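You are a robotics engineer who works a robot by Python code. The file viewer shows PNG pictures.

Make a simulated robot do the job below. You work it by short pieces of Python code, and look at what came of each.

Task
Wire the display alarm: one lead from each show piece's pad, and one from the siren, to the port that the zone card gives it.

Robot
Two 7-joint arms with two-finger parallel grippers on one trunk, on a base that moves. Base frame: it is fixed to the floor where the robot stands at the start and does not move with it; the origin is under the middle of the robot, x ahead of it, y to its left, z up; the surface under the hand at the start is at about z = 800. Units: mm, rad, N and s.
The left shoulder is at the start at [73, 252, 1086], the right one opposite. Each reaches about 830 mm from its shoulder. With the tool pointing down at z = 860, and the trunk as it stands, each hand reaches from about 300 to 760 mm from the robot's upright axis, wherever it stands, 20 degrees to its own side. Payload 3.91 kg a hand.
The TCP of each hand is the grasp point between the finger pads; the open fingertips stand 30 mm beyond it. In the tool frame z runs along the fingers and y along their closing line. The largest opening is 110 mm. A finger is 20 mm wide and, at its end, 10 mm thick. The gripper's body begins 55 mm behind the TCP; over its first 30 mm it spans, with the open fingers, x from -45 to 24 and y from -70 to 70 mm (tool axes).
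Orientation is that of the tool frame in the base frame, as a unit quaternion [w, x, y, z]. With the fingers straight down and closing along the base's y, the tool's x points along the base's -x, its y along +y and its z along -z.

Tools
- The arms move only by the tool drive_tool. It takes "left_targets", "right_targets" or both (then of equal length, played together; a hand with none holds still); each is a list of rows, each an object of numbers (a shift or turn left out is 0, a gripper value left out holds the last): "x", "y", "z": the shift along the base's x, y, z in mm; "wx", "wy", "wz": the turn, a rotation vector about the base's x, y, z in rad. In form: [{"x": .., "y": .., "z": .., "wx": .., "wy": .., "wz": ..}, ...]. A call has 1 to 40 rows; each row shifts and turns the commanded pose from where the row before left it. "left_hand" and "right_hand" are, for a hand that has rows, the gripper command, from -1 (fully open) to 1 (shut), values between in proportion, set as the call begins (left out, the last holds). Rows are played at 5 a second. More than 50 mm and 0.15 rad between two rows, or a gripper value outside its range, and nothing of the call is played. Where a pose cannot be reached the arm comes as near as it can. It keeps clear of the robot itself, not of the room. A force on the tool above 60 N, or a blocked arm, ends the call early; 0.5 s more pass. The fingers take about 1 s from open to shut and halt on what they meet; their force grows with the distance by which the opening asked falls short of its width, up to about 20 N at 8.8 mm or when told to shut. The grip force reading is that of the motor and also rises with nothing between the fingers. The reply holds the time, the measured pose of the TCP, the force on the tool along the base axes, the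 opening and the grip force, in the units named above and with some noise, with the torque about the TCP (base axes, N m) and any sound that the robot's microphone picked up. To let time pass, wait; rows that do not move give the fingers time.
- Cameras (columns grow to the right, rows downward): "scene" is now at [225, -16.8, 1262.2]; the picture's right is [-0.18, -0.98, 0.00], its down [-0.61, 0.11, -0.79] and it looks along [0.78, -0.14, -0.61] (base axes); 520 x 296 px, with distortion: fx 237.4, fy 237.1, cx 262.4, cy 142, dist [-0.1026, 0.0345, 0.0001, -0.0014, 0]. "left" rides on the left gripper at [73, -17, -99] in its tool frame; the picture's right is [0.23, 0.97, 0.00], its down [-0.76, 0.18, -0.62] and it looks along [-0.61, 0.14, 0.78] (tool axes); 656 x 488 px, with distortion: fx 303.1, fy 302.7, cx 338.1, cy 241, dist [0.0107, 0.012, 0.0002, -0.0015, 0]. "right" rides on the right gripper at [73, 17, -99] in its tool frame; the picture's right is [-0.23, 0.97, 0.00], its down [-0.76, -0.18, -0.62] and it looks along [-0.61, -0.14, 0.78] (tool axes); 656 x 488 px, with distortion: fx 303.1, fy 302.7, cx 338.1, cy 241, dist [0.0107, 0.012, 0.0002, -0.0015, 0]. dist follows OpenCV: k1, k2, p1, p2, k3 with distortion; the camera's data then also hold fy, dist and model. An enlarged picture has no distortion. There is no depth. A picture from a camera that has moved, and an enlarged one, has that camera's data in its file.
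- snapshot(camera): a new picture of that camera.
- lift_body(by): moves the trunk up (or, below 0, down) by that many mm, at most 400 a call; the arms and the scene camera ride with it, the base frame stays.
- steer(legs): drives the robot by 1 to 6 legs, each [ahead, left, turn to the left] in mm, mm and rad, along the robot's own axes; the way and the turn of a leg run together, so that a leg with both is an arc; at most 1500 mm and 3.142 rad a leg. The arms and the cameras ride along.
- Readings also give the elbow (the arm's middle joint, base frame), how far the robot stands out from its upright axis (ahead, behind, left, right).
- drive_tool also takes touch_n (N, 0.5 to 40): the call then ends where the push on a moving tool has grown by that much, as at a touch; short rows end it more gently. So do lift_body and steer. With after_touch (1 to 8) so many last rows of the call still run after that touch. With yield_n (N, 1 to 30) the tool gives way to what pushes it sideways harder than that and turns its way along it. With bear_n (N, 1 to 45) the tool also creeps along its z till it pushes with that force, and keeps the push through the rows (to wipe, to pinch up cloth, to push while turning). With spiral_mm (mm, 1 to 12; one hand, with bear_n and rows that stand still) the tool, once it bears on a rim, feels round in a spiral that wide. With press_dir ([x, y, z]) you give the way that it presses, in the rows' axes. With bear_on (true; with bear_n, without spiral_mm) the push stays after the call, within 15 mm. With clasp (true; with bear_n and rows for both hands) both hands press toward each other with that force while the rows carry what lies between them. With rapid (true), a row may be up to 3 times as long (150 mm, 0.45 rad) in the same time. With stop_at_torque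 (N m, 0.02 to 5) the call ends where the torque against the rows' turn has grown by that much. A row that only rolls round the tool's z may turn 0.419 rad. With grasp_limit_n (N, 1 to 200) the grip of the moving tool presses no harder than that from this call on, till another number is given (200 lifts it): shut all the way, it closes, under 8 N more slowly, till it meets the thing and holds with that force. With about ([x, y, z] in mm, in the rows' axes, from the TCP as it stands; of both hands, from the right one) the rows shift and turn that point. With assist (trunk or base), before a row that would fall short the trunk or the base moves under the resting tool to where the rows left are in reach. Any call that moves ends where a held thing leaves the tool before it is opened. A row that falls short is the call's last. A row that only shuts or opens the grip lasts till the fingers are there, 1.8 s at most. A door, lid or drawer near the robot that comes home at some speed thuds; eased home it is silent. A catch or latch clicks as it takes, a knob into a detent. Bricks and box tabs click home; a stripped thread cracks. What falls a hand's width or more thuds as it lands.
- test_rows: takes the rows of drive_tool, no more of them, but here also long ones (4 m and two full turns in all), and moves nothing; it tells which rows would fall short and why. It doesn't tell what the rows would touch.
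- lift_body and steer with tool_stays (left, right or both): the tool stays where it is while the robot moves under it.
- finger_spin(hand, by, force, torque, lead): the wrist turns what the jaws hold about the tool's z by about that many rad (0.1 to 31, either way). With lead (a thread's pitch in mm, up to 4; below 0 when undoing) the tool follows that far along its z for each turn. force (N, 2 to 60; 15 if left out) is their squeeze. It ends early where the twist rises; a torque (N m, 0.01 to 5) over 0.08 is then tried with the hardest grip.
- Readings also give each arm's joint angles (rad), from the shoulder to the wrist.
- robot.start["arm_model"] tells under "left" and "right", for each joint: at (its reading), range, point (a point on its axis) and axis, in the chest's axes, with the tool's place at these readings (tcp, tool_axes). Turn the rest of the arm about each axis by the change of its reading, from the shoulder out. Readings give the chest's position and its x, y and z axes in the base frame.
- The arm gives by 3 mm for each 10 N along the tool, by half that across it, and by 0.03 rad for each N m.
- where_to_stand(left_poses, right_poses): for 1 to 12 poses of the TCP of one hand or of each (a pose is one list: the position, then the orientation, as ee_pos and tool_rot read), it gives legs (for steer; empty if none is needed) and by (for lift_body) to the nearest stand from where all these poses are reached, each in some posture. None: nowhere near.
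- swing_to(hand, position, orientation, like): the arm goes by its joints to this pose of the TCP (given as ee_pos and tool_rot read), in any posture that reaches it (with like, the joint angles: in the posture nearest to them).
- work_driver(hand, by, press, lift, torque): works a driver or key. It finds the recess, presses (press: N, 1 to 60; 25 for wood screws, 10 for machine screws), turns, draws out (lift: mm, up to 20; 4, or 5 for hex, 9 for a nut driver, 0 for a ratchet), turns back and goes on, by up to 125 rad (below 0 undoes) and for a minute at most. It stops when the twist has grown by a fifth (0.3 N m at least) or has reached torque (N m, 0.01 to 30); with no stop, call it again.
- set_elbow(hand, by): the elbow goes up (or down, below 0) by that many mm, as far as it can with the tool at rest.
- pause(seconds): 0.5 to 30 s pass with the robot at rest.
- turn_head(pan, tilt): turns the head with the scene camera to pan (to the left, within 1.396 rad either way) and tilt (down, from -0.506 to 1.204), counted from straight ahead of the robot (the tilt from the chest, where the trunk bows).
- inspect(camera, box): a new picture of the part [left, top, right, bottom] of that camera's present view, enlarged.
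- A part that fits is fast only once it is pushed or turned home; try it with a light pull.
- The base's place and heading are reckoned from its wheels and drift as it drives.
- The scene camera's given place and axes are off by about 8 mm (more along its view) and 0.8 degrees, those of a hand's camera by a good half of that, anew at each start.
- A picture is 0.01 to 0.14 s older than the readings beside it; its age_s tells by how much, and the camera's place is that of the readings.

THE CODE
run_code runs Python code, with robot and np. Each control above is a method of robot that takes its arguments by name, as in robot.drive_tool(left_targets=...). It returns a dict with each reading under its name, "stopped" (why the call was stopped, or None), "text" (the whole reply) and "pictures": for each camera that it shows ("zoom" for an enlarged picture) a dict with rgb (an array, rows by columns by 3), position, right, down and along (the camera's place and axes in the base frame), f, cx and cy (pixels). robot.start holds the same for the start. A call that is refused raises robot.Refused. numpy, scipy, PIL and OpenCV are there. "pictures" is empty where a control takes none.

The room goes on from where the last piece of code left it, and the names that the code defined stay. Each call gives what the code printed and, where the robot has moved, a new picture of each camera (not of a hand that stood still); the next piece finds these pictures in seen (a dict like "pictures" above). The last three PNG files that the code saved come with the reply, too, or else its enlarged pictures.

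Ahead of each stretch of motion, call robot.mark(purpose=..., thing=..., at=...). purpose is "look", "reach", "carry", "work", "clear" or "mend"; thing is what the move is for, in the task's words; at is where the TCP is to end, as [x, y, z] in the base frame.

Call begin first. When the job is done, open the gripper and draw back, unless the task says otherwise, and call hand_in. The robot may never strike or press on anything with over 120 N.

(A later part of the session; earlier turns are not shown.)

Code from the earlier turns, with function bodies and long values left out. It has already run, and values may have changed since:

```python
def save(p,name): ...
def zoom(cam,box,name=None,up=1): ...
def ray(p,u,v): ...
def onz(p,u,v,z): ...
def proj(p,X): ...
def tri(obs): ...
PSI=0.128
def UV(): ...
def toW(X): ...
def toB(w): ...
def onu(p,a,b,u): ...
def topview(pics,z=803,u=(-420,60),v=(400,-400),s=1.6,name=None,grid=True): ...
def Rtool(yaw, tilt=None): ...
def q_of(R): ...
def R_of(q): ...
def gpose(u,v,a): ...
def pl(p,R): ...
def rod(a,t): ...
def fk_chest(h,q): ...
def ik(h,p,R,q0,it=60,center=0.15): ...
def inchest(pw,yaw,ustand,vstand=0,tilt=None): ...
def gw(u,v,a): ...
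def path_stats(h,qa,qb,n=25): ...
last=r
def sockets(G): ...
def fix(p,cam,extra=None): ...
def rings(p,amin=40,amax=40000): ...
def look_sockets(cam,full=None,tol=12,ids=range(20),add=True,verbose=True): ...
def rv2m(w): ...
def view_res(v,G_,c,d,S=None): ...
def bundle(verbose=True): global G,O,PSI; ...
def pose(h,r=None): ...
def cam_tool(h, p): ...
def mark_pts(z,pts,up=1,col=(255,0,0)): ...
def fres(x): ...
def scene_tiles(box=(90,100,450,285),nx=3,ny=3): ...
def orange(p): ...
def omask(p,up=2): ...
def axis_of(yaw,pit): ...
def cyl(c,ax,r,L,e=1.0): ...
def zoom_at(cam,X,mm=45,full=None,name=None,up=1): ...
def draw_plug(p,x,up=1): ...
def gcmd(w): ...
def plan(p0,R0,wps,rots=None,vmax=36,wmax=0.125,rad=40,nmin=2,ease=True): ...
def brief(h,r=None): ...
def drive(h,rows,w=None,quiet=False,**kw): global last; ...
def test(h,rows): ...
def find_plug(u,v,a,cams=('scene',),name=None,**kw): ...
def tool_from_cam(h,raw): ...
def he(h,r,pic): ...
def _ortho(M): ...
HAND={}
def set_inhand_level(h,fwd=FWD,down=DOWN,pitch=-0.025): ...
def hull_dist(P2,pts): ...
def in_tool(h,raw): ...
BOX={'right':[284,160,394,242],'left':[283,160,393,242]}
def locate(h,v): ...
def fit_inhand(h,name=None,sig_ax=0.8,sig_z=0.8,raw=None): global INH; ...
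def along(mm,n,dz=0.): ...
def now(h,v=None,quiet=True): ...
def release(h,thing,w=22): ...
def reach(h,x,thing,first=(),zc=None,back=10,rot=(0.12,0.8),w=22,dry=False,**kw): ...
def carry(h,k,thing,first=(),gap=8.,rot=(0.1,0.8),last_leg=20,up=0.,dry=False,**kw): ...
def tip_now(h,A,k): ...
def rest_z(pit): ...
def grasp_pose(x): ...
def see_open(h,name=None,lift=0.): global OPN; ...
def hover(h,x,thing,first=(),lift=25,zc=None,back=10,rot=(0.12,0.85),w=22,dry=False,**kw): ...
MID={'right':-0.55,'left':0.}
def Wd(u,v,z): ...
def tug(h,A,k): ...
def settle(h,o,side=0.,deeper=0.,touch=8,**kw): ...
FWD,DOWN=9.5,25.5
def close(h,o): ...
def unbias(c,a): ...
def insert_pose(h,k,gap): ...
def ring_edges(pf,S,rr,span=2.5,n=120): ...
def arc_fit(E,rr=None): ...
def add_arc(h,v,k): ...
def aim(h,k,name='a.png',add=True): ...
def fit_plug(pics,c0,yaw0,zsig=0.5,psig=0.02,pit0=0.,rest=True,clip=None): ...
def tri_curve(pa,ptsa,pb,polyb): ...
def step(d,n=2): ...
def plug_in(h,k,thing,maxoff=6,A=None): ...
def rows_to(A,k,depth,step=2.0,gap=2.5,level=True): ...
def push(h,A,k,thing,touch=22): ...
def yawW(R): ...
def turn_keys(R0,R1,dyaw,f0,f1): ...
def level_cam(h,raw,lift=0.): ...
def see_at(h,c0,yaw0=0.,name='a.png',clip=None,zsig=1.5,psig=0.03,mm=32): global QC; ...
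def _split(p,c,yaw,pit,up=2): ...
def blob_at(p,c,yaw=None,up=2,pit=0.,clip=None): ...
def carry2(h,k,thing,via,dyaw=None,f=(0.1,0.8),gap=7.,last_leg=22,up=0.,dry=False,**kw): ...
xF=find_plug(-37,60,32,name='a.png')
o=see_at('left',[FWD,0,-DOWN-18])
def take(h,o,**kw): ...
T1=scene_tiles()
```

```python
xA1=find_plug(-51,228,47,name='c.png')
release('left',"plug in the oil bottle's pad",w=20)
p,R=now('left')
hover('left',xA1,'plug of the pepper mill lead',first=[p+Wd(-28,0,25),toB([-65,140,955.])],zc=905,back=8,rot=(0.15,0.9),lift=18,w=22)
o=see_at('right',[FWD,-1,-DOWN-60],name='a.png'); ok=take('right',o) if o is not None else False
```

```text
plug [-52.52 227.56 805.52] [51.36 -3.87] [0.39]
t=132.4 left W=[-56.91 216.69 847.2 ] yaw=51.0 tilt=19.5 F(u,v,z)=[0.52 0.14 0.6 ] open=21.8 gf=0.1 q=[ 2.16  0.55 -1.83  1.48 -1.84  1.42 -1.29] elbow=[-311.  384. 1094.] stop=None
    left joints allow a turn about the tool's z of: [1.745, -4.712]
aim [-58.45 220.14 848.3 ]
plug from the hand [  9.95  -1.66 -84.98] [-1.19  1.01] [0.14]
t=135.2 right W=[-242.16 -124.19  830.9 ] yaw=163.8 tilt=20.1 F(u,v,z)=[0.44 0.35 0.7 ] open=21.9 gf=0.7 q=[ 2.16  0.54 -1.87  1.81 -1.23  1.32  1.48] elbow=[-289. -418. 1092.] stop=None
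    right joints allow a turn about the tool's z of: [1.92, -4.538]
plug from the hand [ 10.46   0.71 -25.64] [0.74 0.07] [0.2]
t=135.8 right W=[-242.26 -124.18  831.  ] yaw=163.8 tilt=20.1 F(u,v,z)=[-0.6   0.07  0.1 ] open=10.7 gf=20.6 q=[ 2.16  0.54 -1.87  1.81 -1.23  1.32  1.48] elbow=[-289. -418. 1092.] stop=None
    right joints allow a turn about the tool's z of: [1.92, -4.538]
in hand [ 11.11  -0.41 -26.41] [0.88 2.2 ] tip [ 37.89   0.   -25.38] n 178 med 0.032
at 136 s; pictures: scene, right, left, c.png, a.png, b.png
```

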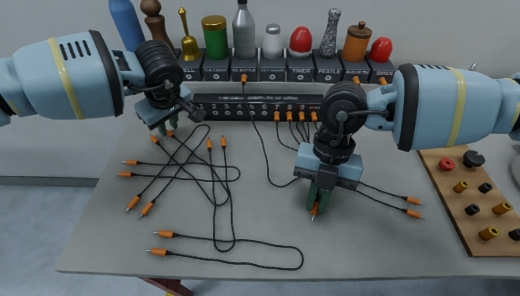

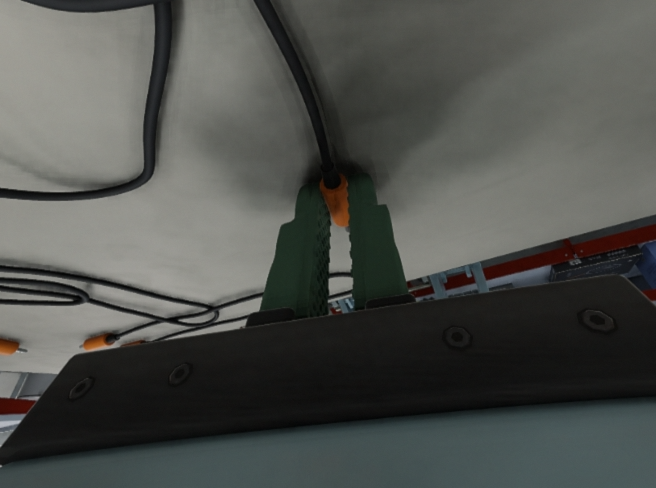

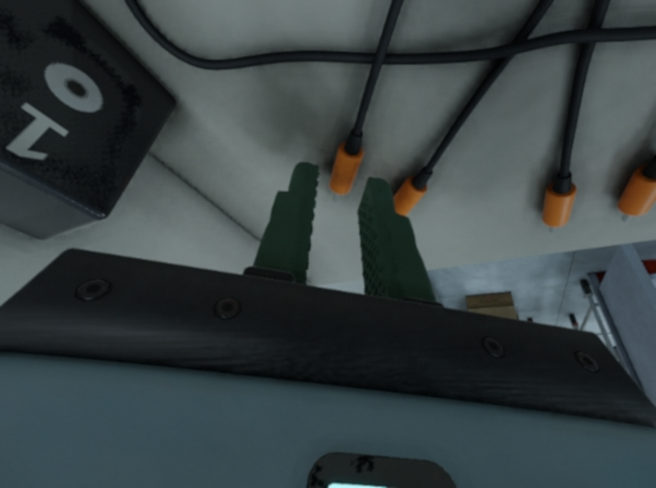

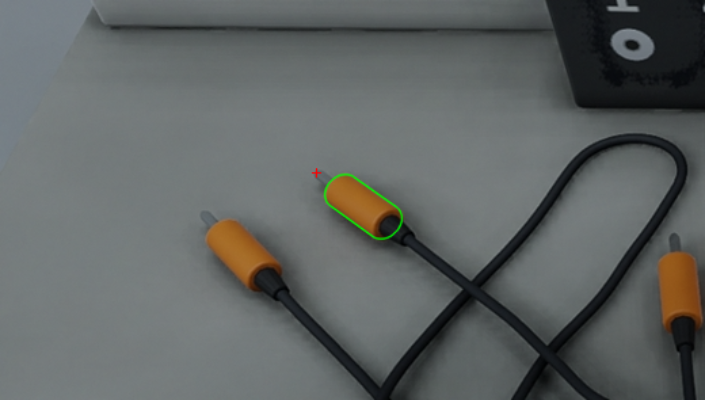

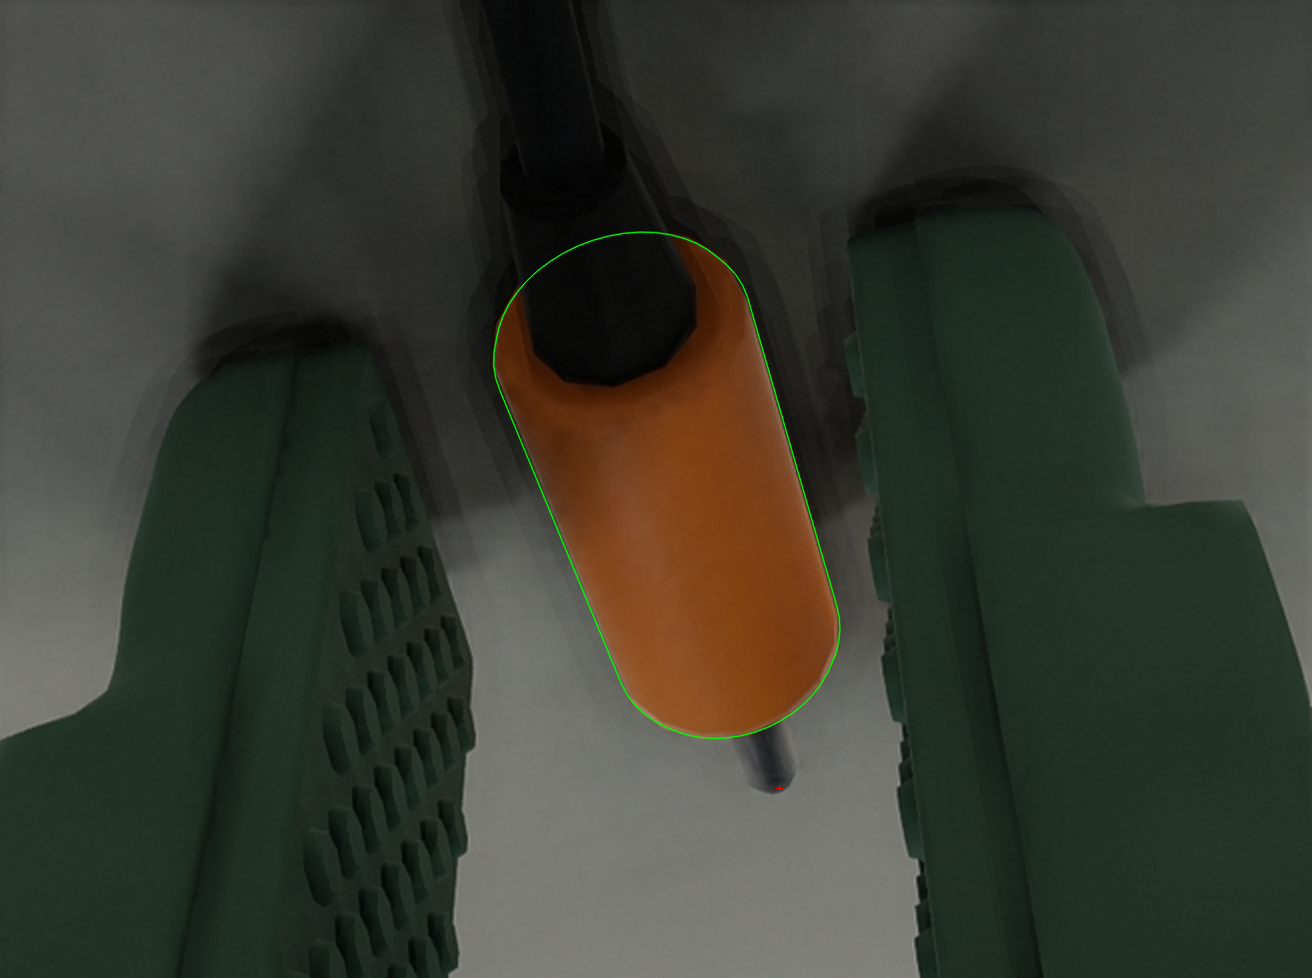

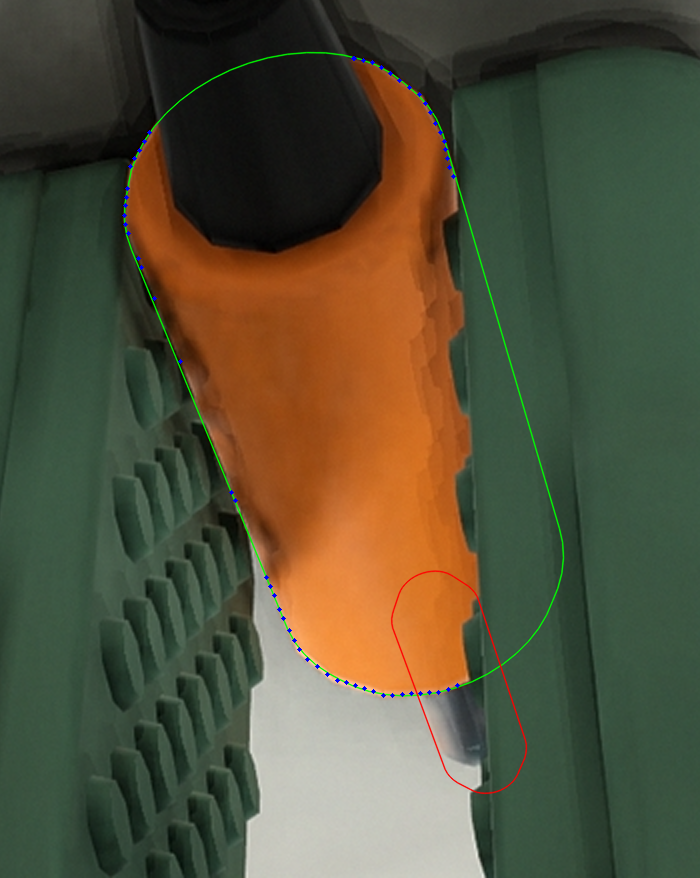

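```python
ok=carry2('right',16,"other plug to the timer's pad",[('d',Wd(3,-2,35)),[-190,-135,895.],[-115,-118,925.]],dyaw=np.radians(196),f=(0.07,0.72),vmax=24,rad=30)
if ok: A,ok=plug_in('right',16,"plug into the timer's pad")
T1=scene_tiles(); _=topview(T1,z=803,name='b.png')
```

```text
t=143.2 right W=[  -7.1  -102.42  942.4 ] yaw=-0.9 tilt=19.5 F(u,v,z)=[-0.13  0.62 -0.9 ] open=10.8 gf=19.2 q=[ 2.27  0.29 -1.74  1.25 -1.67  1.33 -2.12] elbow=[-269. -338. 1137.] stop=None
    right joints allow a turn about the tool's z of: [5.061, -0.873]
aim [  -6.17 -102.94  940.32]
arc [0.84 0.27] 62
in hand [ 11.34  -0.56 -26.72] [0.12 2.35] tip [ 38.11  -0.5  -25.62] n 154 med 0.036
view corr [-0.86 -0.03  1.34] [-0.04  0.01  0.09] rms 0.04 n 6
tip-socket [-8.95  3.09  1.22] axis yaw,pitch [-0.76  0.25] rings [3, 4, 5, 15, 17, 16]
arc [-0.63  0.55] 51
in hand [ 11.49  -0.57 -26.84] [0.2  2.53] tip [ 38.26  -0.47 -25.65] n 155 med 0.035
view corr [ 0.38 -0.46  0.02] [-0.06 -0.06  0.08] rms 0.031 n 5
tip-socket [-2.59  0.99 -0.6 ] axis yaw,pitch [0.12 0.41] rings [4, 5, 15, 17, 16]
t=146.0 right W=[   9.03 -105.79  942.7 ] yaw=0.0 tilt=19.1 F(u,v,z)=[-2.63 -1.02  3.8 ] open=10.7 gf=20.1 q=[ 2.26  0.26 -1.73  1.15 -1.66  1.32 -2.21] elbow=[-266. -327. 1128.] stop=None
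    right joints allow a turn about the tool's z of: [5.236, -0.698]
tip-socket [7.3  0.31 0.76] rings 3
t=147.7 right W=[  16.26 -104.97  941.9 ] yaw=-0.1 tilt=18.4 F(u,v,z)=[-14.79  -2.81   3.6 ] open=10.7 gf=19.7 q=[ 2.25  0.23 -1.72  1.08 -1.64  1.33 -2.25] elbow=[-266. -314. 1128.] stop=None
    right joints allow a turn about the tool's z of: [5.236, -0.698] | heard: snap
tip-socket [14.5   0.25  0.56] rings 2
pull 3.7 N []
tip-socket [14.49  0.21  0.65] rings 2
at 149 s; pictures: scene, right, a.png, b.png
```

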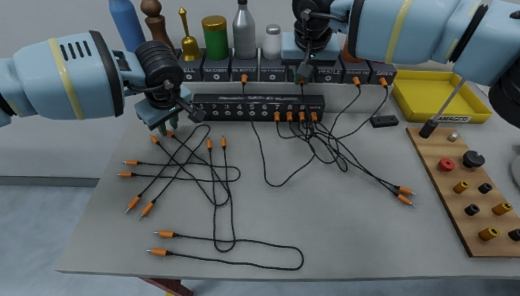

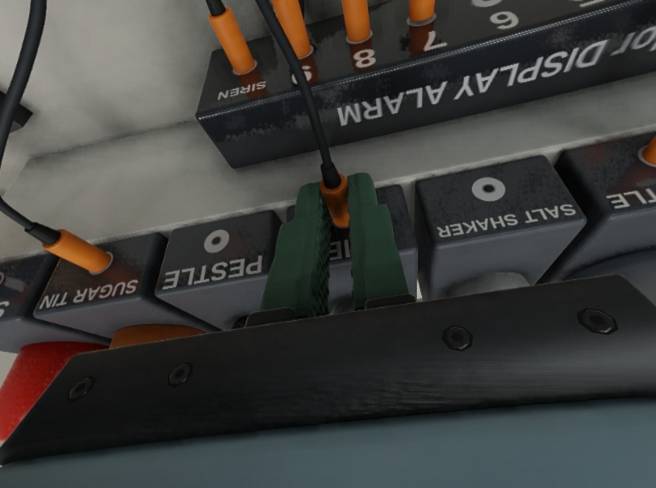

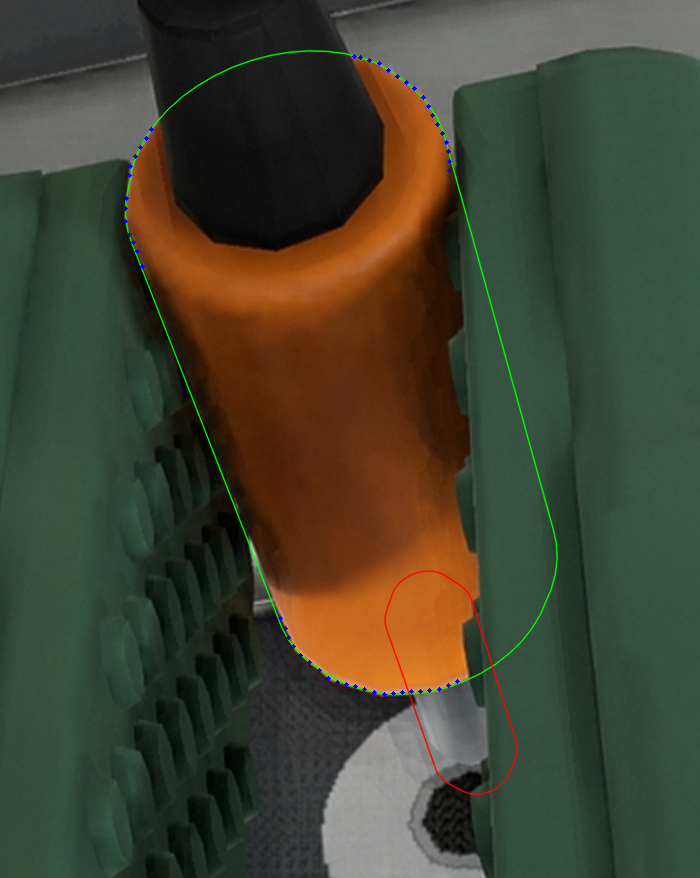

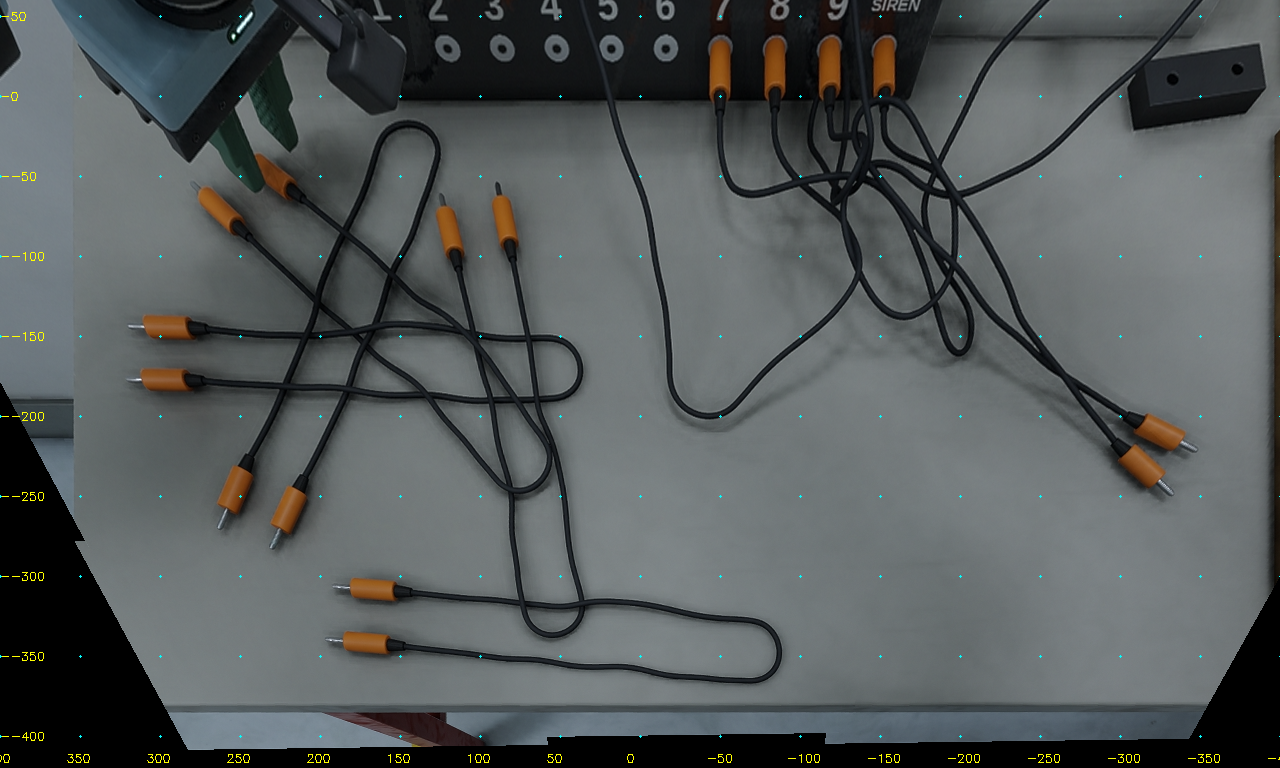

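```python
_=zoom('scene',[268,100,356,170],'a.png',2.4)
_=zoom('right',[150,0,450,150],'b.png',1.8)
xJa=find_plug(-211,-326,-118); xJb=find_plug(-232,-313,-135)
T1=scene_tiles(box=(340,140,450,220),nx=1,ny=1); tv=topview(T1,z=804.8,u=(-270,-130),v=(-220,-380),s=6,name='c.png')
```

```text
plug [-211.16 -322.98  804.88] [-116.38    0.27] [0.14]
plug [-232.49 -311.95  805.01] [-132.41    0.01] [0.12]
at 149 s; pictures: a.png, b.png, c.png
```

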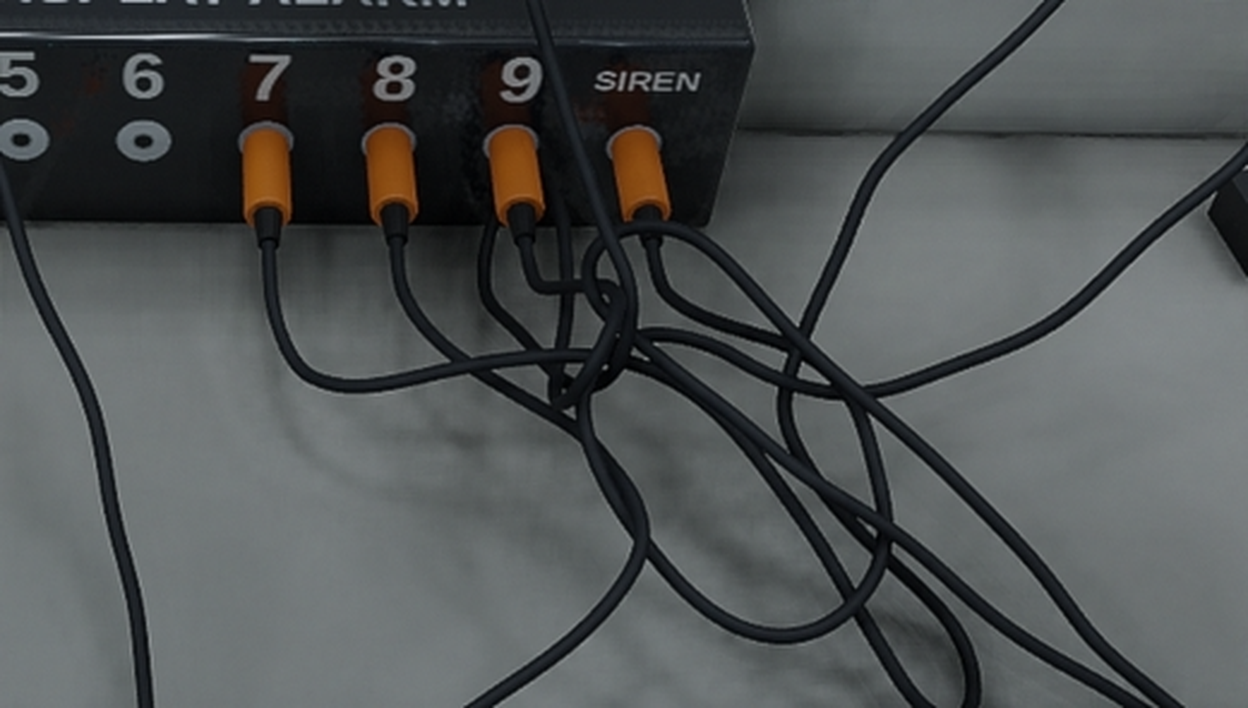

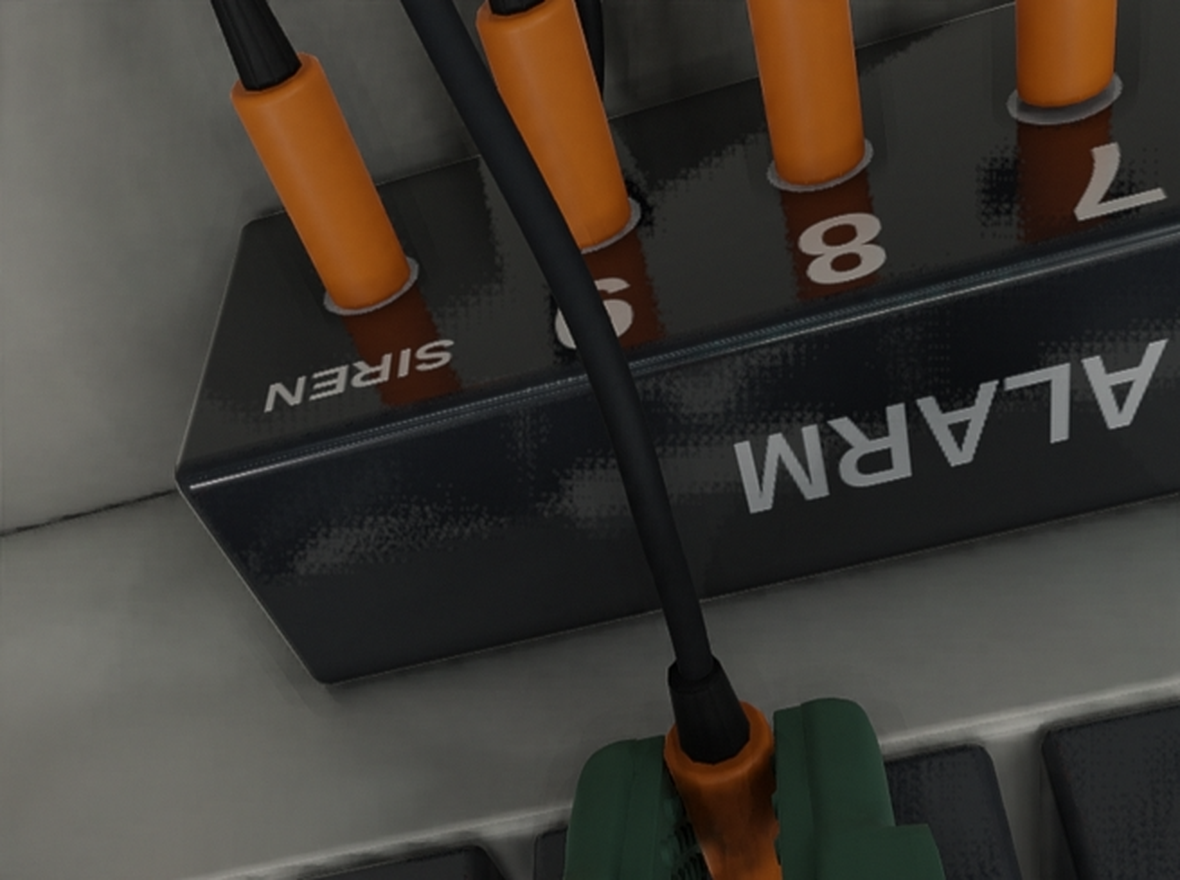

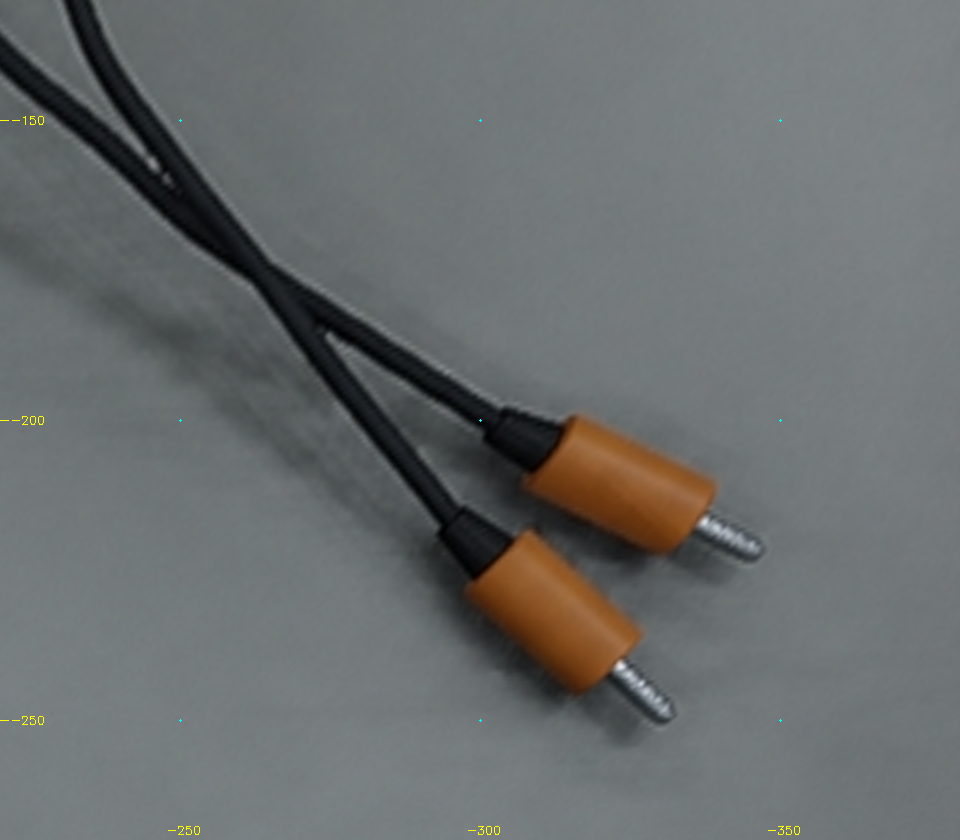

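```python
release('right',"plug in the timer's pad",w=19)
pg,Rg=grasp_pose(xJb); p,R=now('right'); d=axis_of(xJb[3],0); ph=pg+d*14+[0,0,16]-1.5*axis_of(xJb[3]+np.pi/2,0)
rows=plan(p,R,[p+Wd(-30,0,25),toB([-130,-190,955.]),ph+[0,0,50]-12*d,ph],turn_keys(R,Rg,np.radians(-132),0.13,0.9))
t=test('right',rows)
if 'every row' in t:
    robot.mark(purpose='reach',thing='plug of the pestle lead',at=pg.tolist())
    drive('right',rows,w=19); print('aim',toW(ph))
    o=see_at('right',[FWD-14,1,-DOWN-16])
```

```text
test: every row is in reach
t=155.0 right W=[-237.74 -315.51  846.  ] yaw=-132.5 tilt=18.9 F(u,v,z)=[ 0.39  0.76 -0.2 ] open=19.0 gf=0.1 q=[ 2.25  0.91 -1.94  1.97 -1.51  1.62  0.23] elbow=[-361. -515. 1107.] stop=None
    right joints allow a turn about the tool's z of: [2.793, -3.142]
aim [-236.63 -314.26  846.3 ]
plug from the hand [ -3.5    2.19 -40.85] [0.37 1.44] [0.18]
at 155 s; pictures: scene, right, a.png
```

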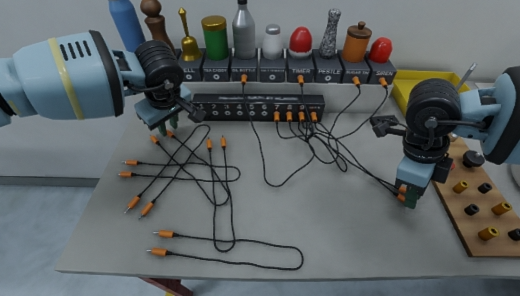

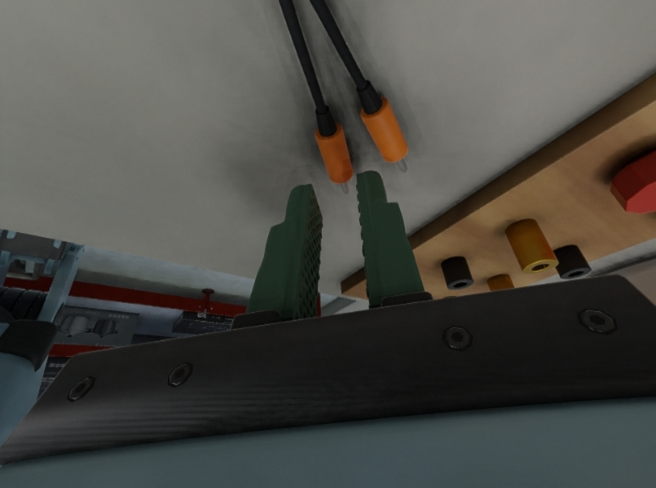

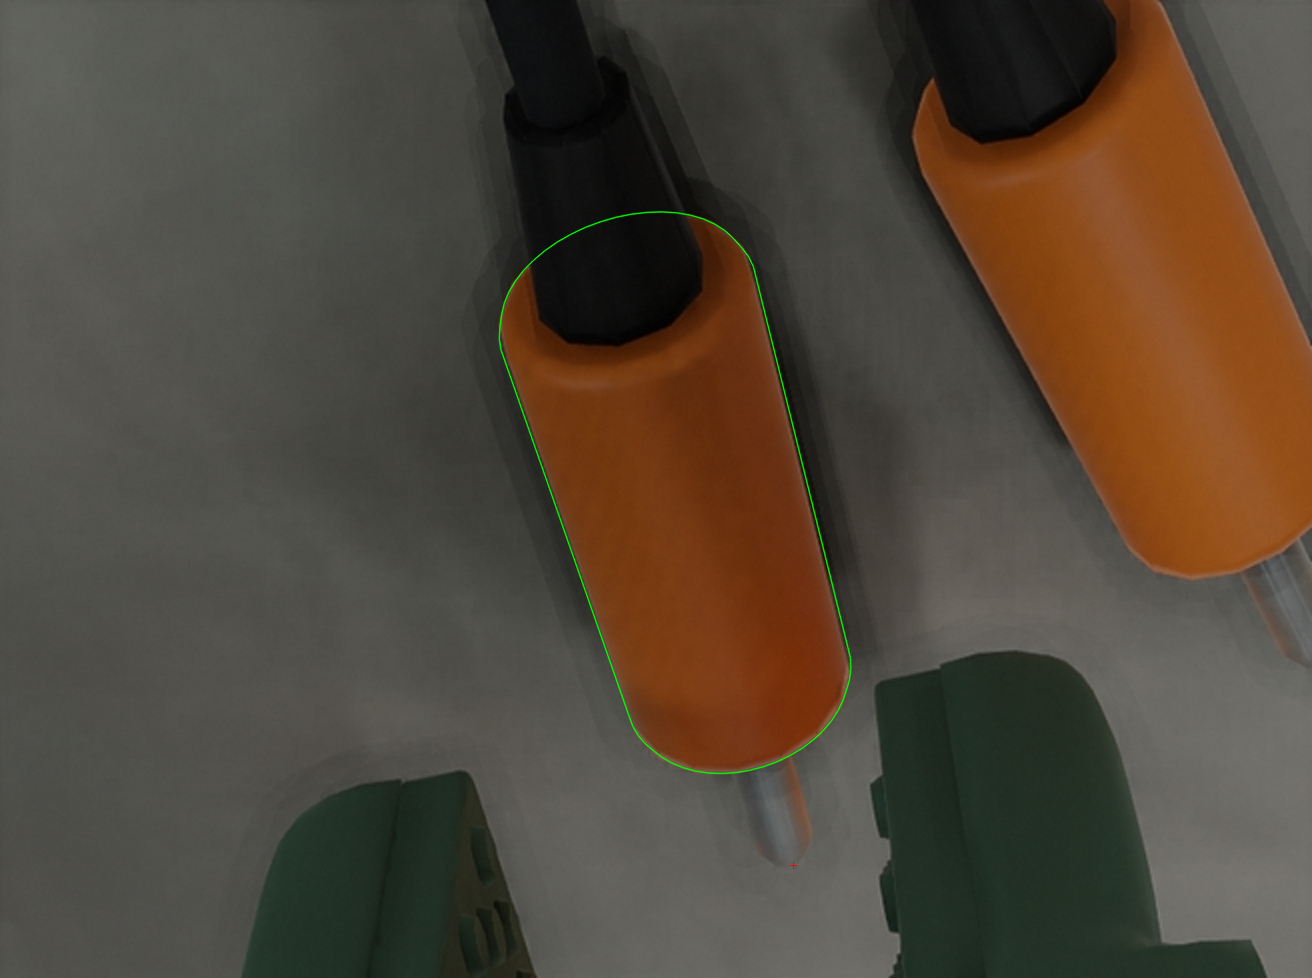

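```python
def slide_on(h,o,side,touch=10):
    p,R=pose(h); Lf=R@Rtool(0.).T; Rn=Rtool(yawW(R)+PSI+o[1]-0.005); Ln=Rn@Rtool(0.).T
    pg=p+Lf@o[0]-Ln@np.array([FWD,MID[h]-side,-DOWN]); back=(pg-p)@Ln[:,0]
    rows=plan(p,R,[pg-Ln[:,0]*back+[0,0,0.8],pg],[(0.4,Rn)],vmax=8,rad=3)
    drive(h,rows,touch_n=touch)
    return see_at(h,[FWD,MID[h]-side,-DOWN],name='a.png',psig=0.06)
def grip(h,o):
    if o is not None and 7.6<o[0][0]<11.5 and -27<o[0][2]<-22 and abs(o[1])<0.2:
        close(h,o)
        if not 10.3<last[h+'_opening']<11.9: print('ODD OPENING'); return False
        HAND[h]=fit_inhand(h,'b.png'); return True
    print('NOT CLOSED'); return False
o=slide_on('right',o,side=-1.7); ok=grip('right',o)
```

```text
t=156.9 right W=[-228.53 -306.76  830.7 ] yaw=-132.5 tilt=20.3 F(u,v,z)=[ 0.87 -0.3  -0.1 ] open=19.0 gf=0.1 q=[ 2.21  0.85 -1.94  1.92 -1.52  1.62  0.24] elbow=[-347. -504. 1100.] stop=stopped in row 4 (right hand): the force on the tool changed by as much as was asked; the commanded pose now lies on the row's line, as far along as the tool got
    right joints allow a turn about the tool's z of: [2.793, -3.142] | stopped in row 4 (right hand): the force on the tool changed by as much as was asked; the commanded pose now lies on the row's line, as far along as the tool got
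plug from the hand [  7.76   1.98 -25.81] [0.37 0.01] [0.24]
t=157.5 right W=[-228.67 -307.14  830.6 ] yaw=-132.5 tilt=20.2 F(u,v,z)=[-0.62  1.68  2.2 ] open=10.7 gf=20.5 q=[ 2.21  0.85 -1.94  1.92 -1.52  1.62  0.24] elbow=[-352. -502. 1102.] stop=None
    right joints allow a turn about the tool's z of: [2.793, -3.142]
in hand [  7.72  -0.44 -26.42] [0.58 2.35] tip [ 34.5   -0.17 -25.32] n 178 med 0.032
at 158 s; pictures: scene, right, a.png, b.png
```

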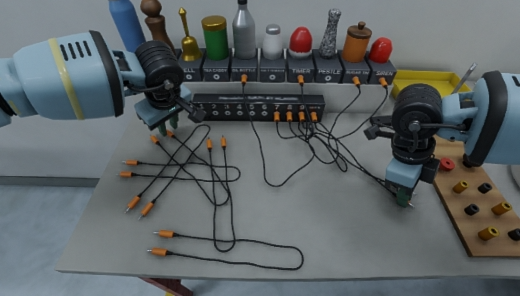

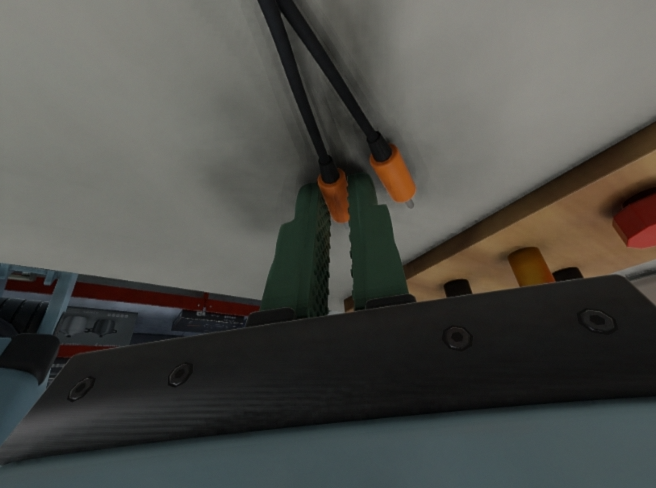

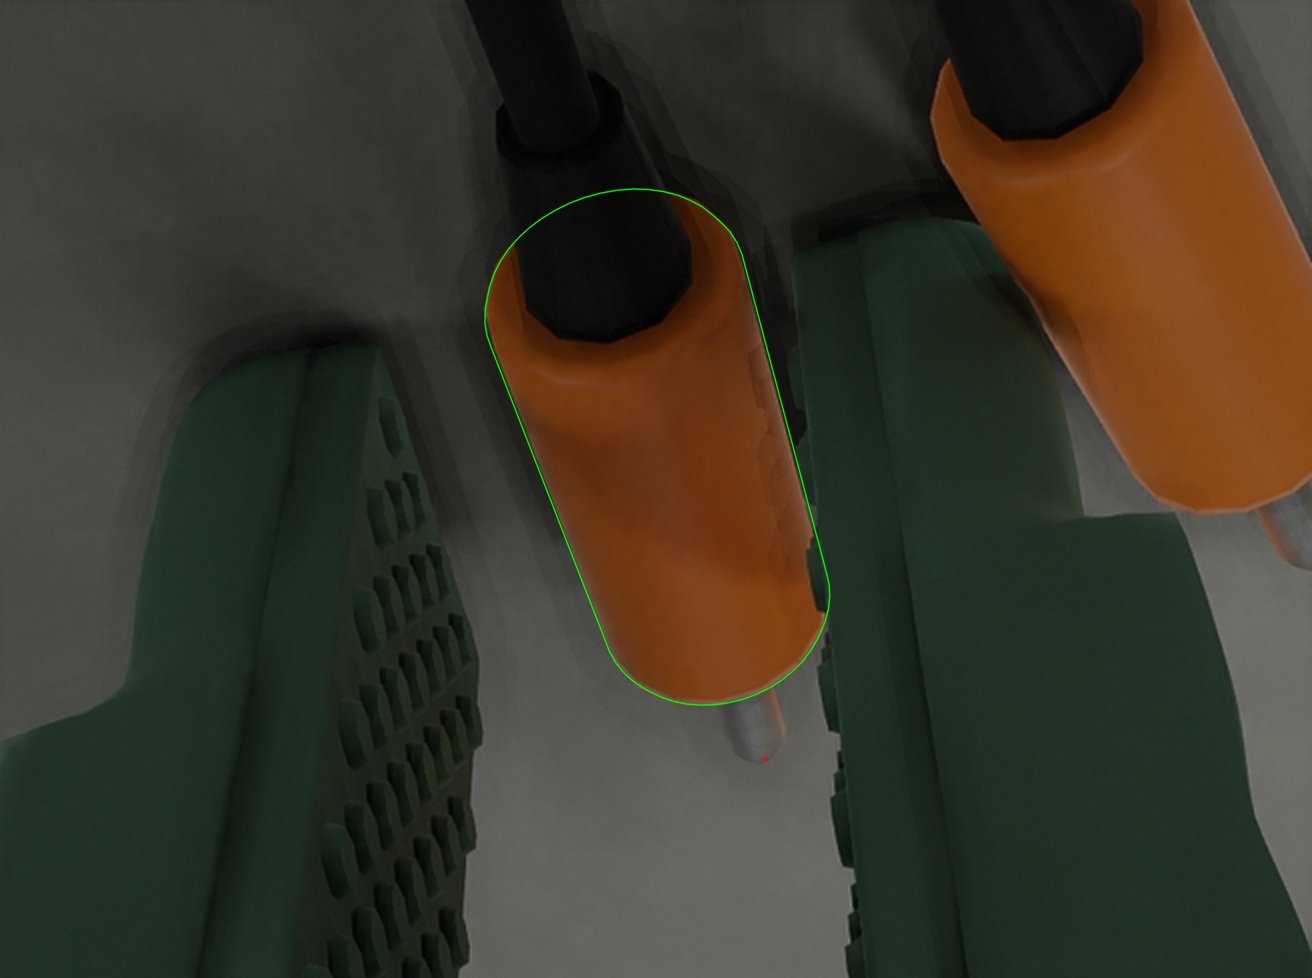

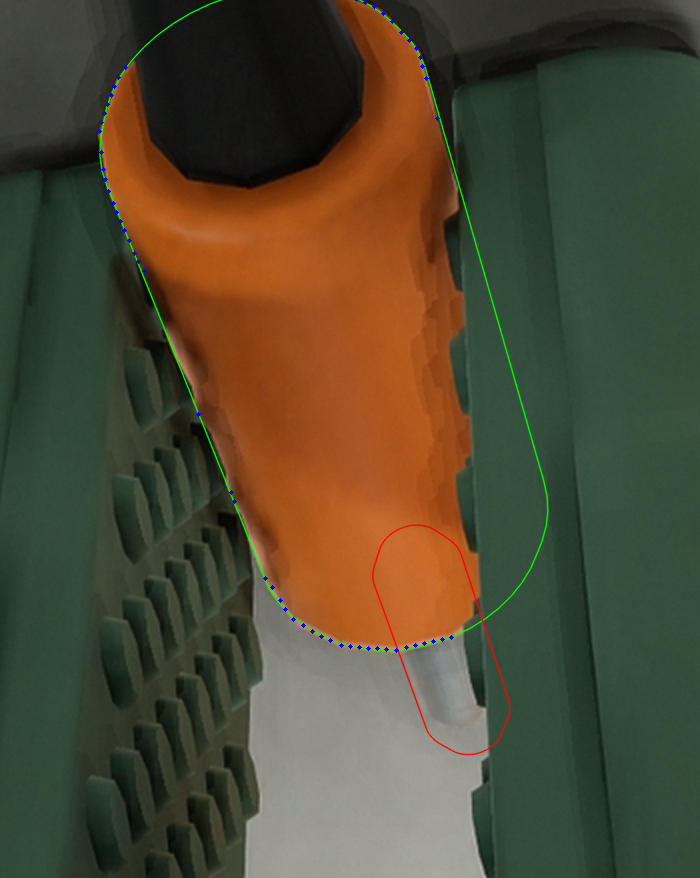

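```python
ok=carry2('right',5,'plug of the pestle lead to port 6',[('d',Wd(3,5,40)),[-215,-215,890.],[-175,-70,888.],[-115,-20,870.]],f=(0.06,0.7),vmax=28,rad=45,up=2)
if ok: A=aim('right',5)
T1=scene_tiles(); _=topview(T1,z=803,name='b.png')
```

```text
t=163.3 right W=[-44.04 -15.19 858.7 ] yaw=-0.5 tilt=19.1 F(u,v,z)=[ 0.09  0.8  -0.1 ] open=10.7 gf=20.0 q=[ 2.15  0.11 -1.8   1.24 -1.77  1.24 -1.92] elbow=[-260. -276. 1092.] stop=None
    right joints allow a turn about the tool's z of: [5.411, -1.047]
aim [-42.65 -15.48 856.27]
arc [-0.62  0.08] 57
in hand [  8.01  -0.54 -26.69] [0.02 2.89] tip [ 34.78  -0.52 -25.34] n 146 med 0.028
view corr [ 0.33 -0.2   0.05] [-0.01 -0.06  0.05] rms 0.045 n 5
tip-socket [-8.72  2.42  0.85] axis yaw,pitch [-0.49  0.4 ] rings [1, 2, 3, 4, 5]
at 163 s; pictures: scene, right, a.png, b.png
```

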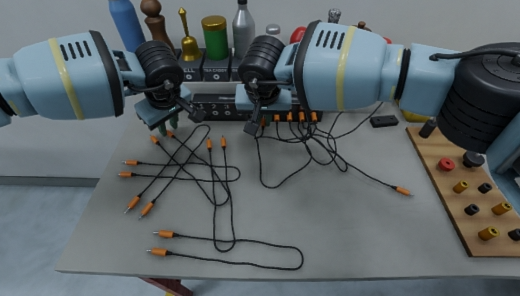

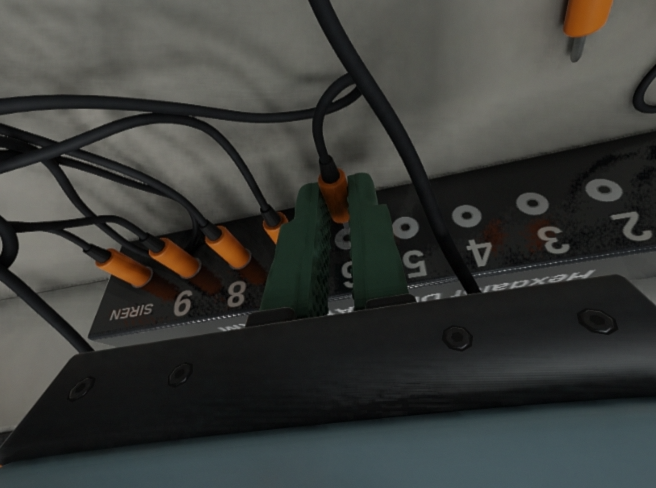

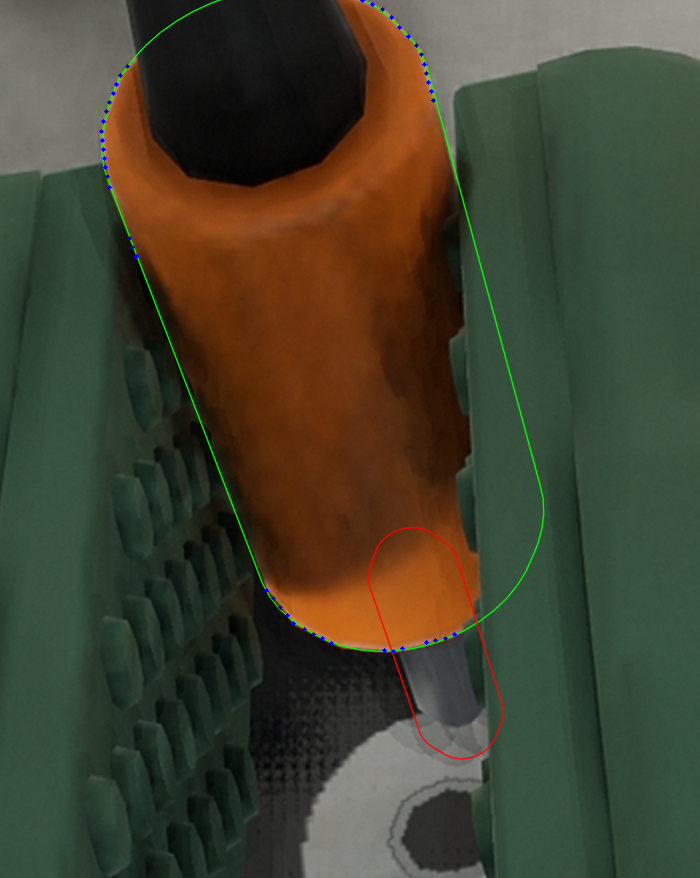

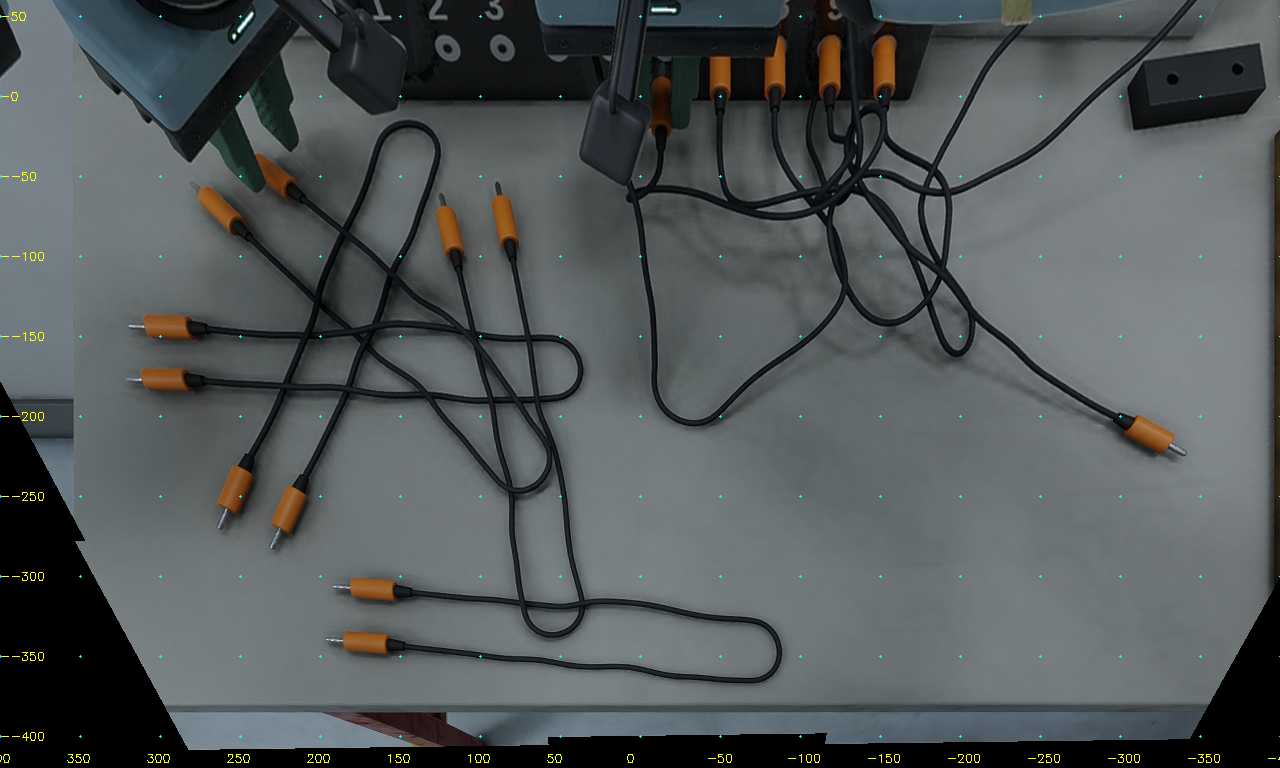

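```python
A,ok=plug_in('right',5,'plug of the pestle lead into port 6',A=A)
xJa=find_plug(-211,-318,-120,name='b.png')
```

```text
arc [1.18 0.64] 52
in hand [  8.03  -0.54 -26.71] [0.06 2.92] tip [ 34.8   -0.51 -25.34] n 146 med 0.03
view corr [-1.18 -0.39  1.22] [-0.    0.    0.07] rms 0.031 n 4
tip-socket [-2.76 -1.   -0.36] axis yaw,pitch [0.17 0.06] rings [1, 2, 4, 5]
t=165.9 right W=[-29.5  -17.48 858.7 ] yaw=-0.1 tilt=18.6 F(u,v,z)=[-4.41 -1.73  2.  ] open=10.7 gf=19.9 q=[ 2.14  0.09 -1.79  1.15 -1.75  1.24 -2.  ] elbow=[-259. -266. 1091.] stop=None
    right joints allow a turn about the tool's z of: [5.061, -0.873]
tip-socket [5.26 0.26 1.04] rings 3
t=167.3 right W=[-19.63 -16.45 858.7 ] yaw=-0.3 tilt=17.8 F(u,v,z)=[-17.23  -5.76   2.9 ] open=10.7 gf=20.1 q=[ 2.13  0.05 -1.78  1.06 -1.73  1.25 -2.05] elbow=[-261. -255. 1089.] stop=None
    right joints allow a turn about the tool's z of: [5.411, -0.873] | heard: snap
tip-socket [14.44  0.2   0.59] rings 2
pull 0.4 N []
tip-socket [14.2   0.1   0.81] rings 2
plug [-212.52 -316.64  804.85] [-118.24    0.16] [0.13]
at 168 s; pictures: scene, right, a.png, b.png
```

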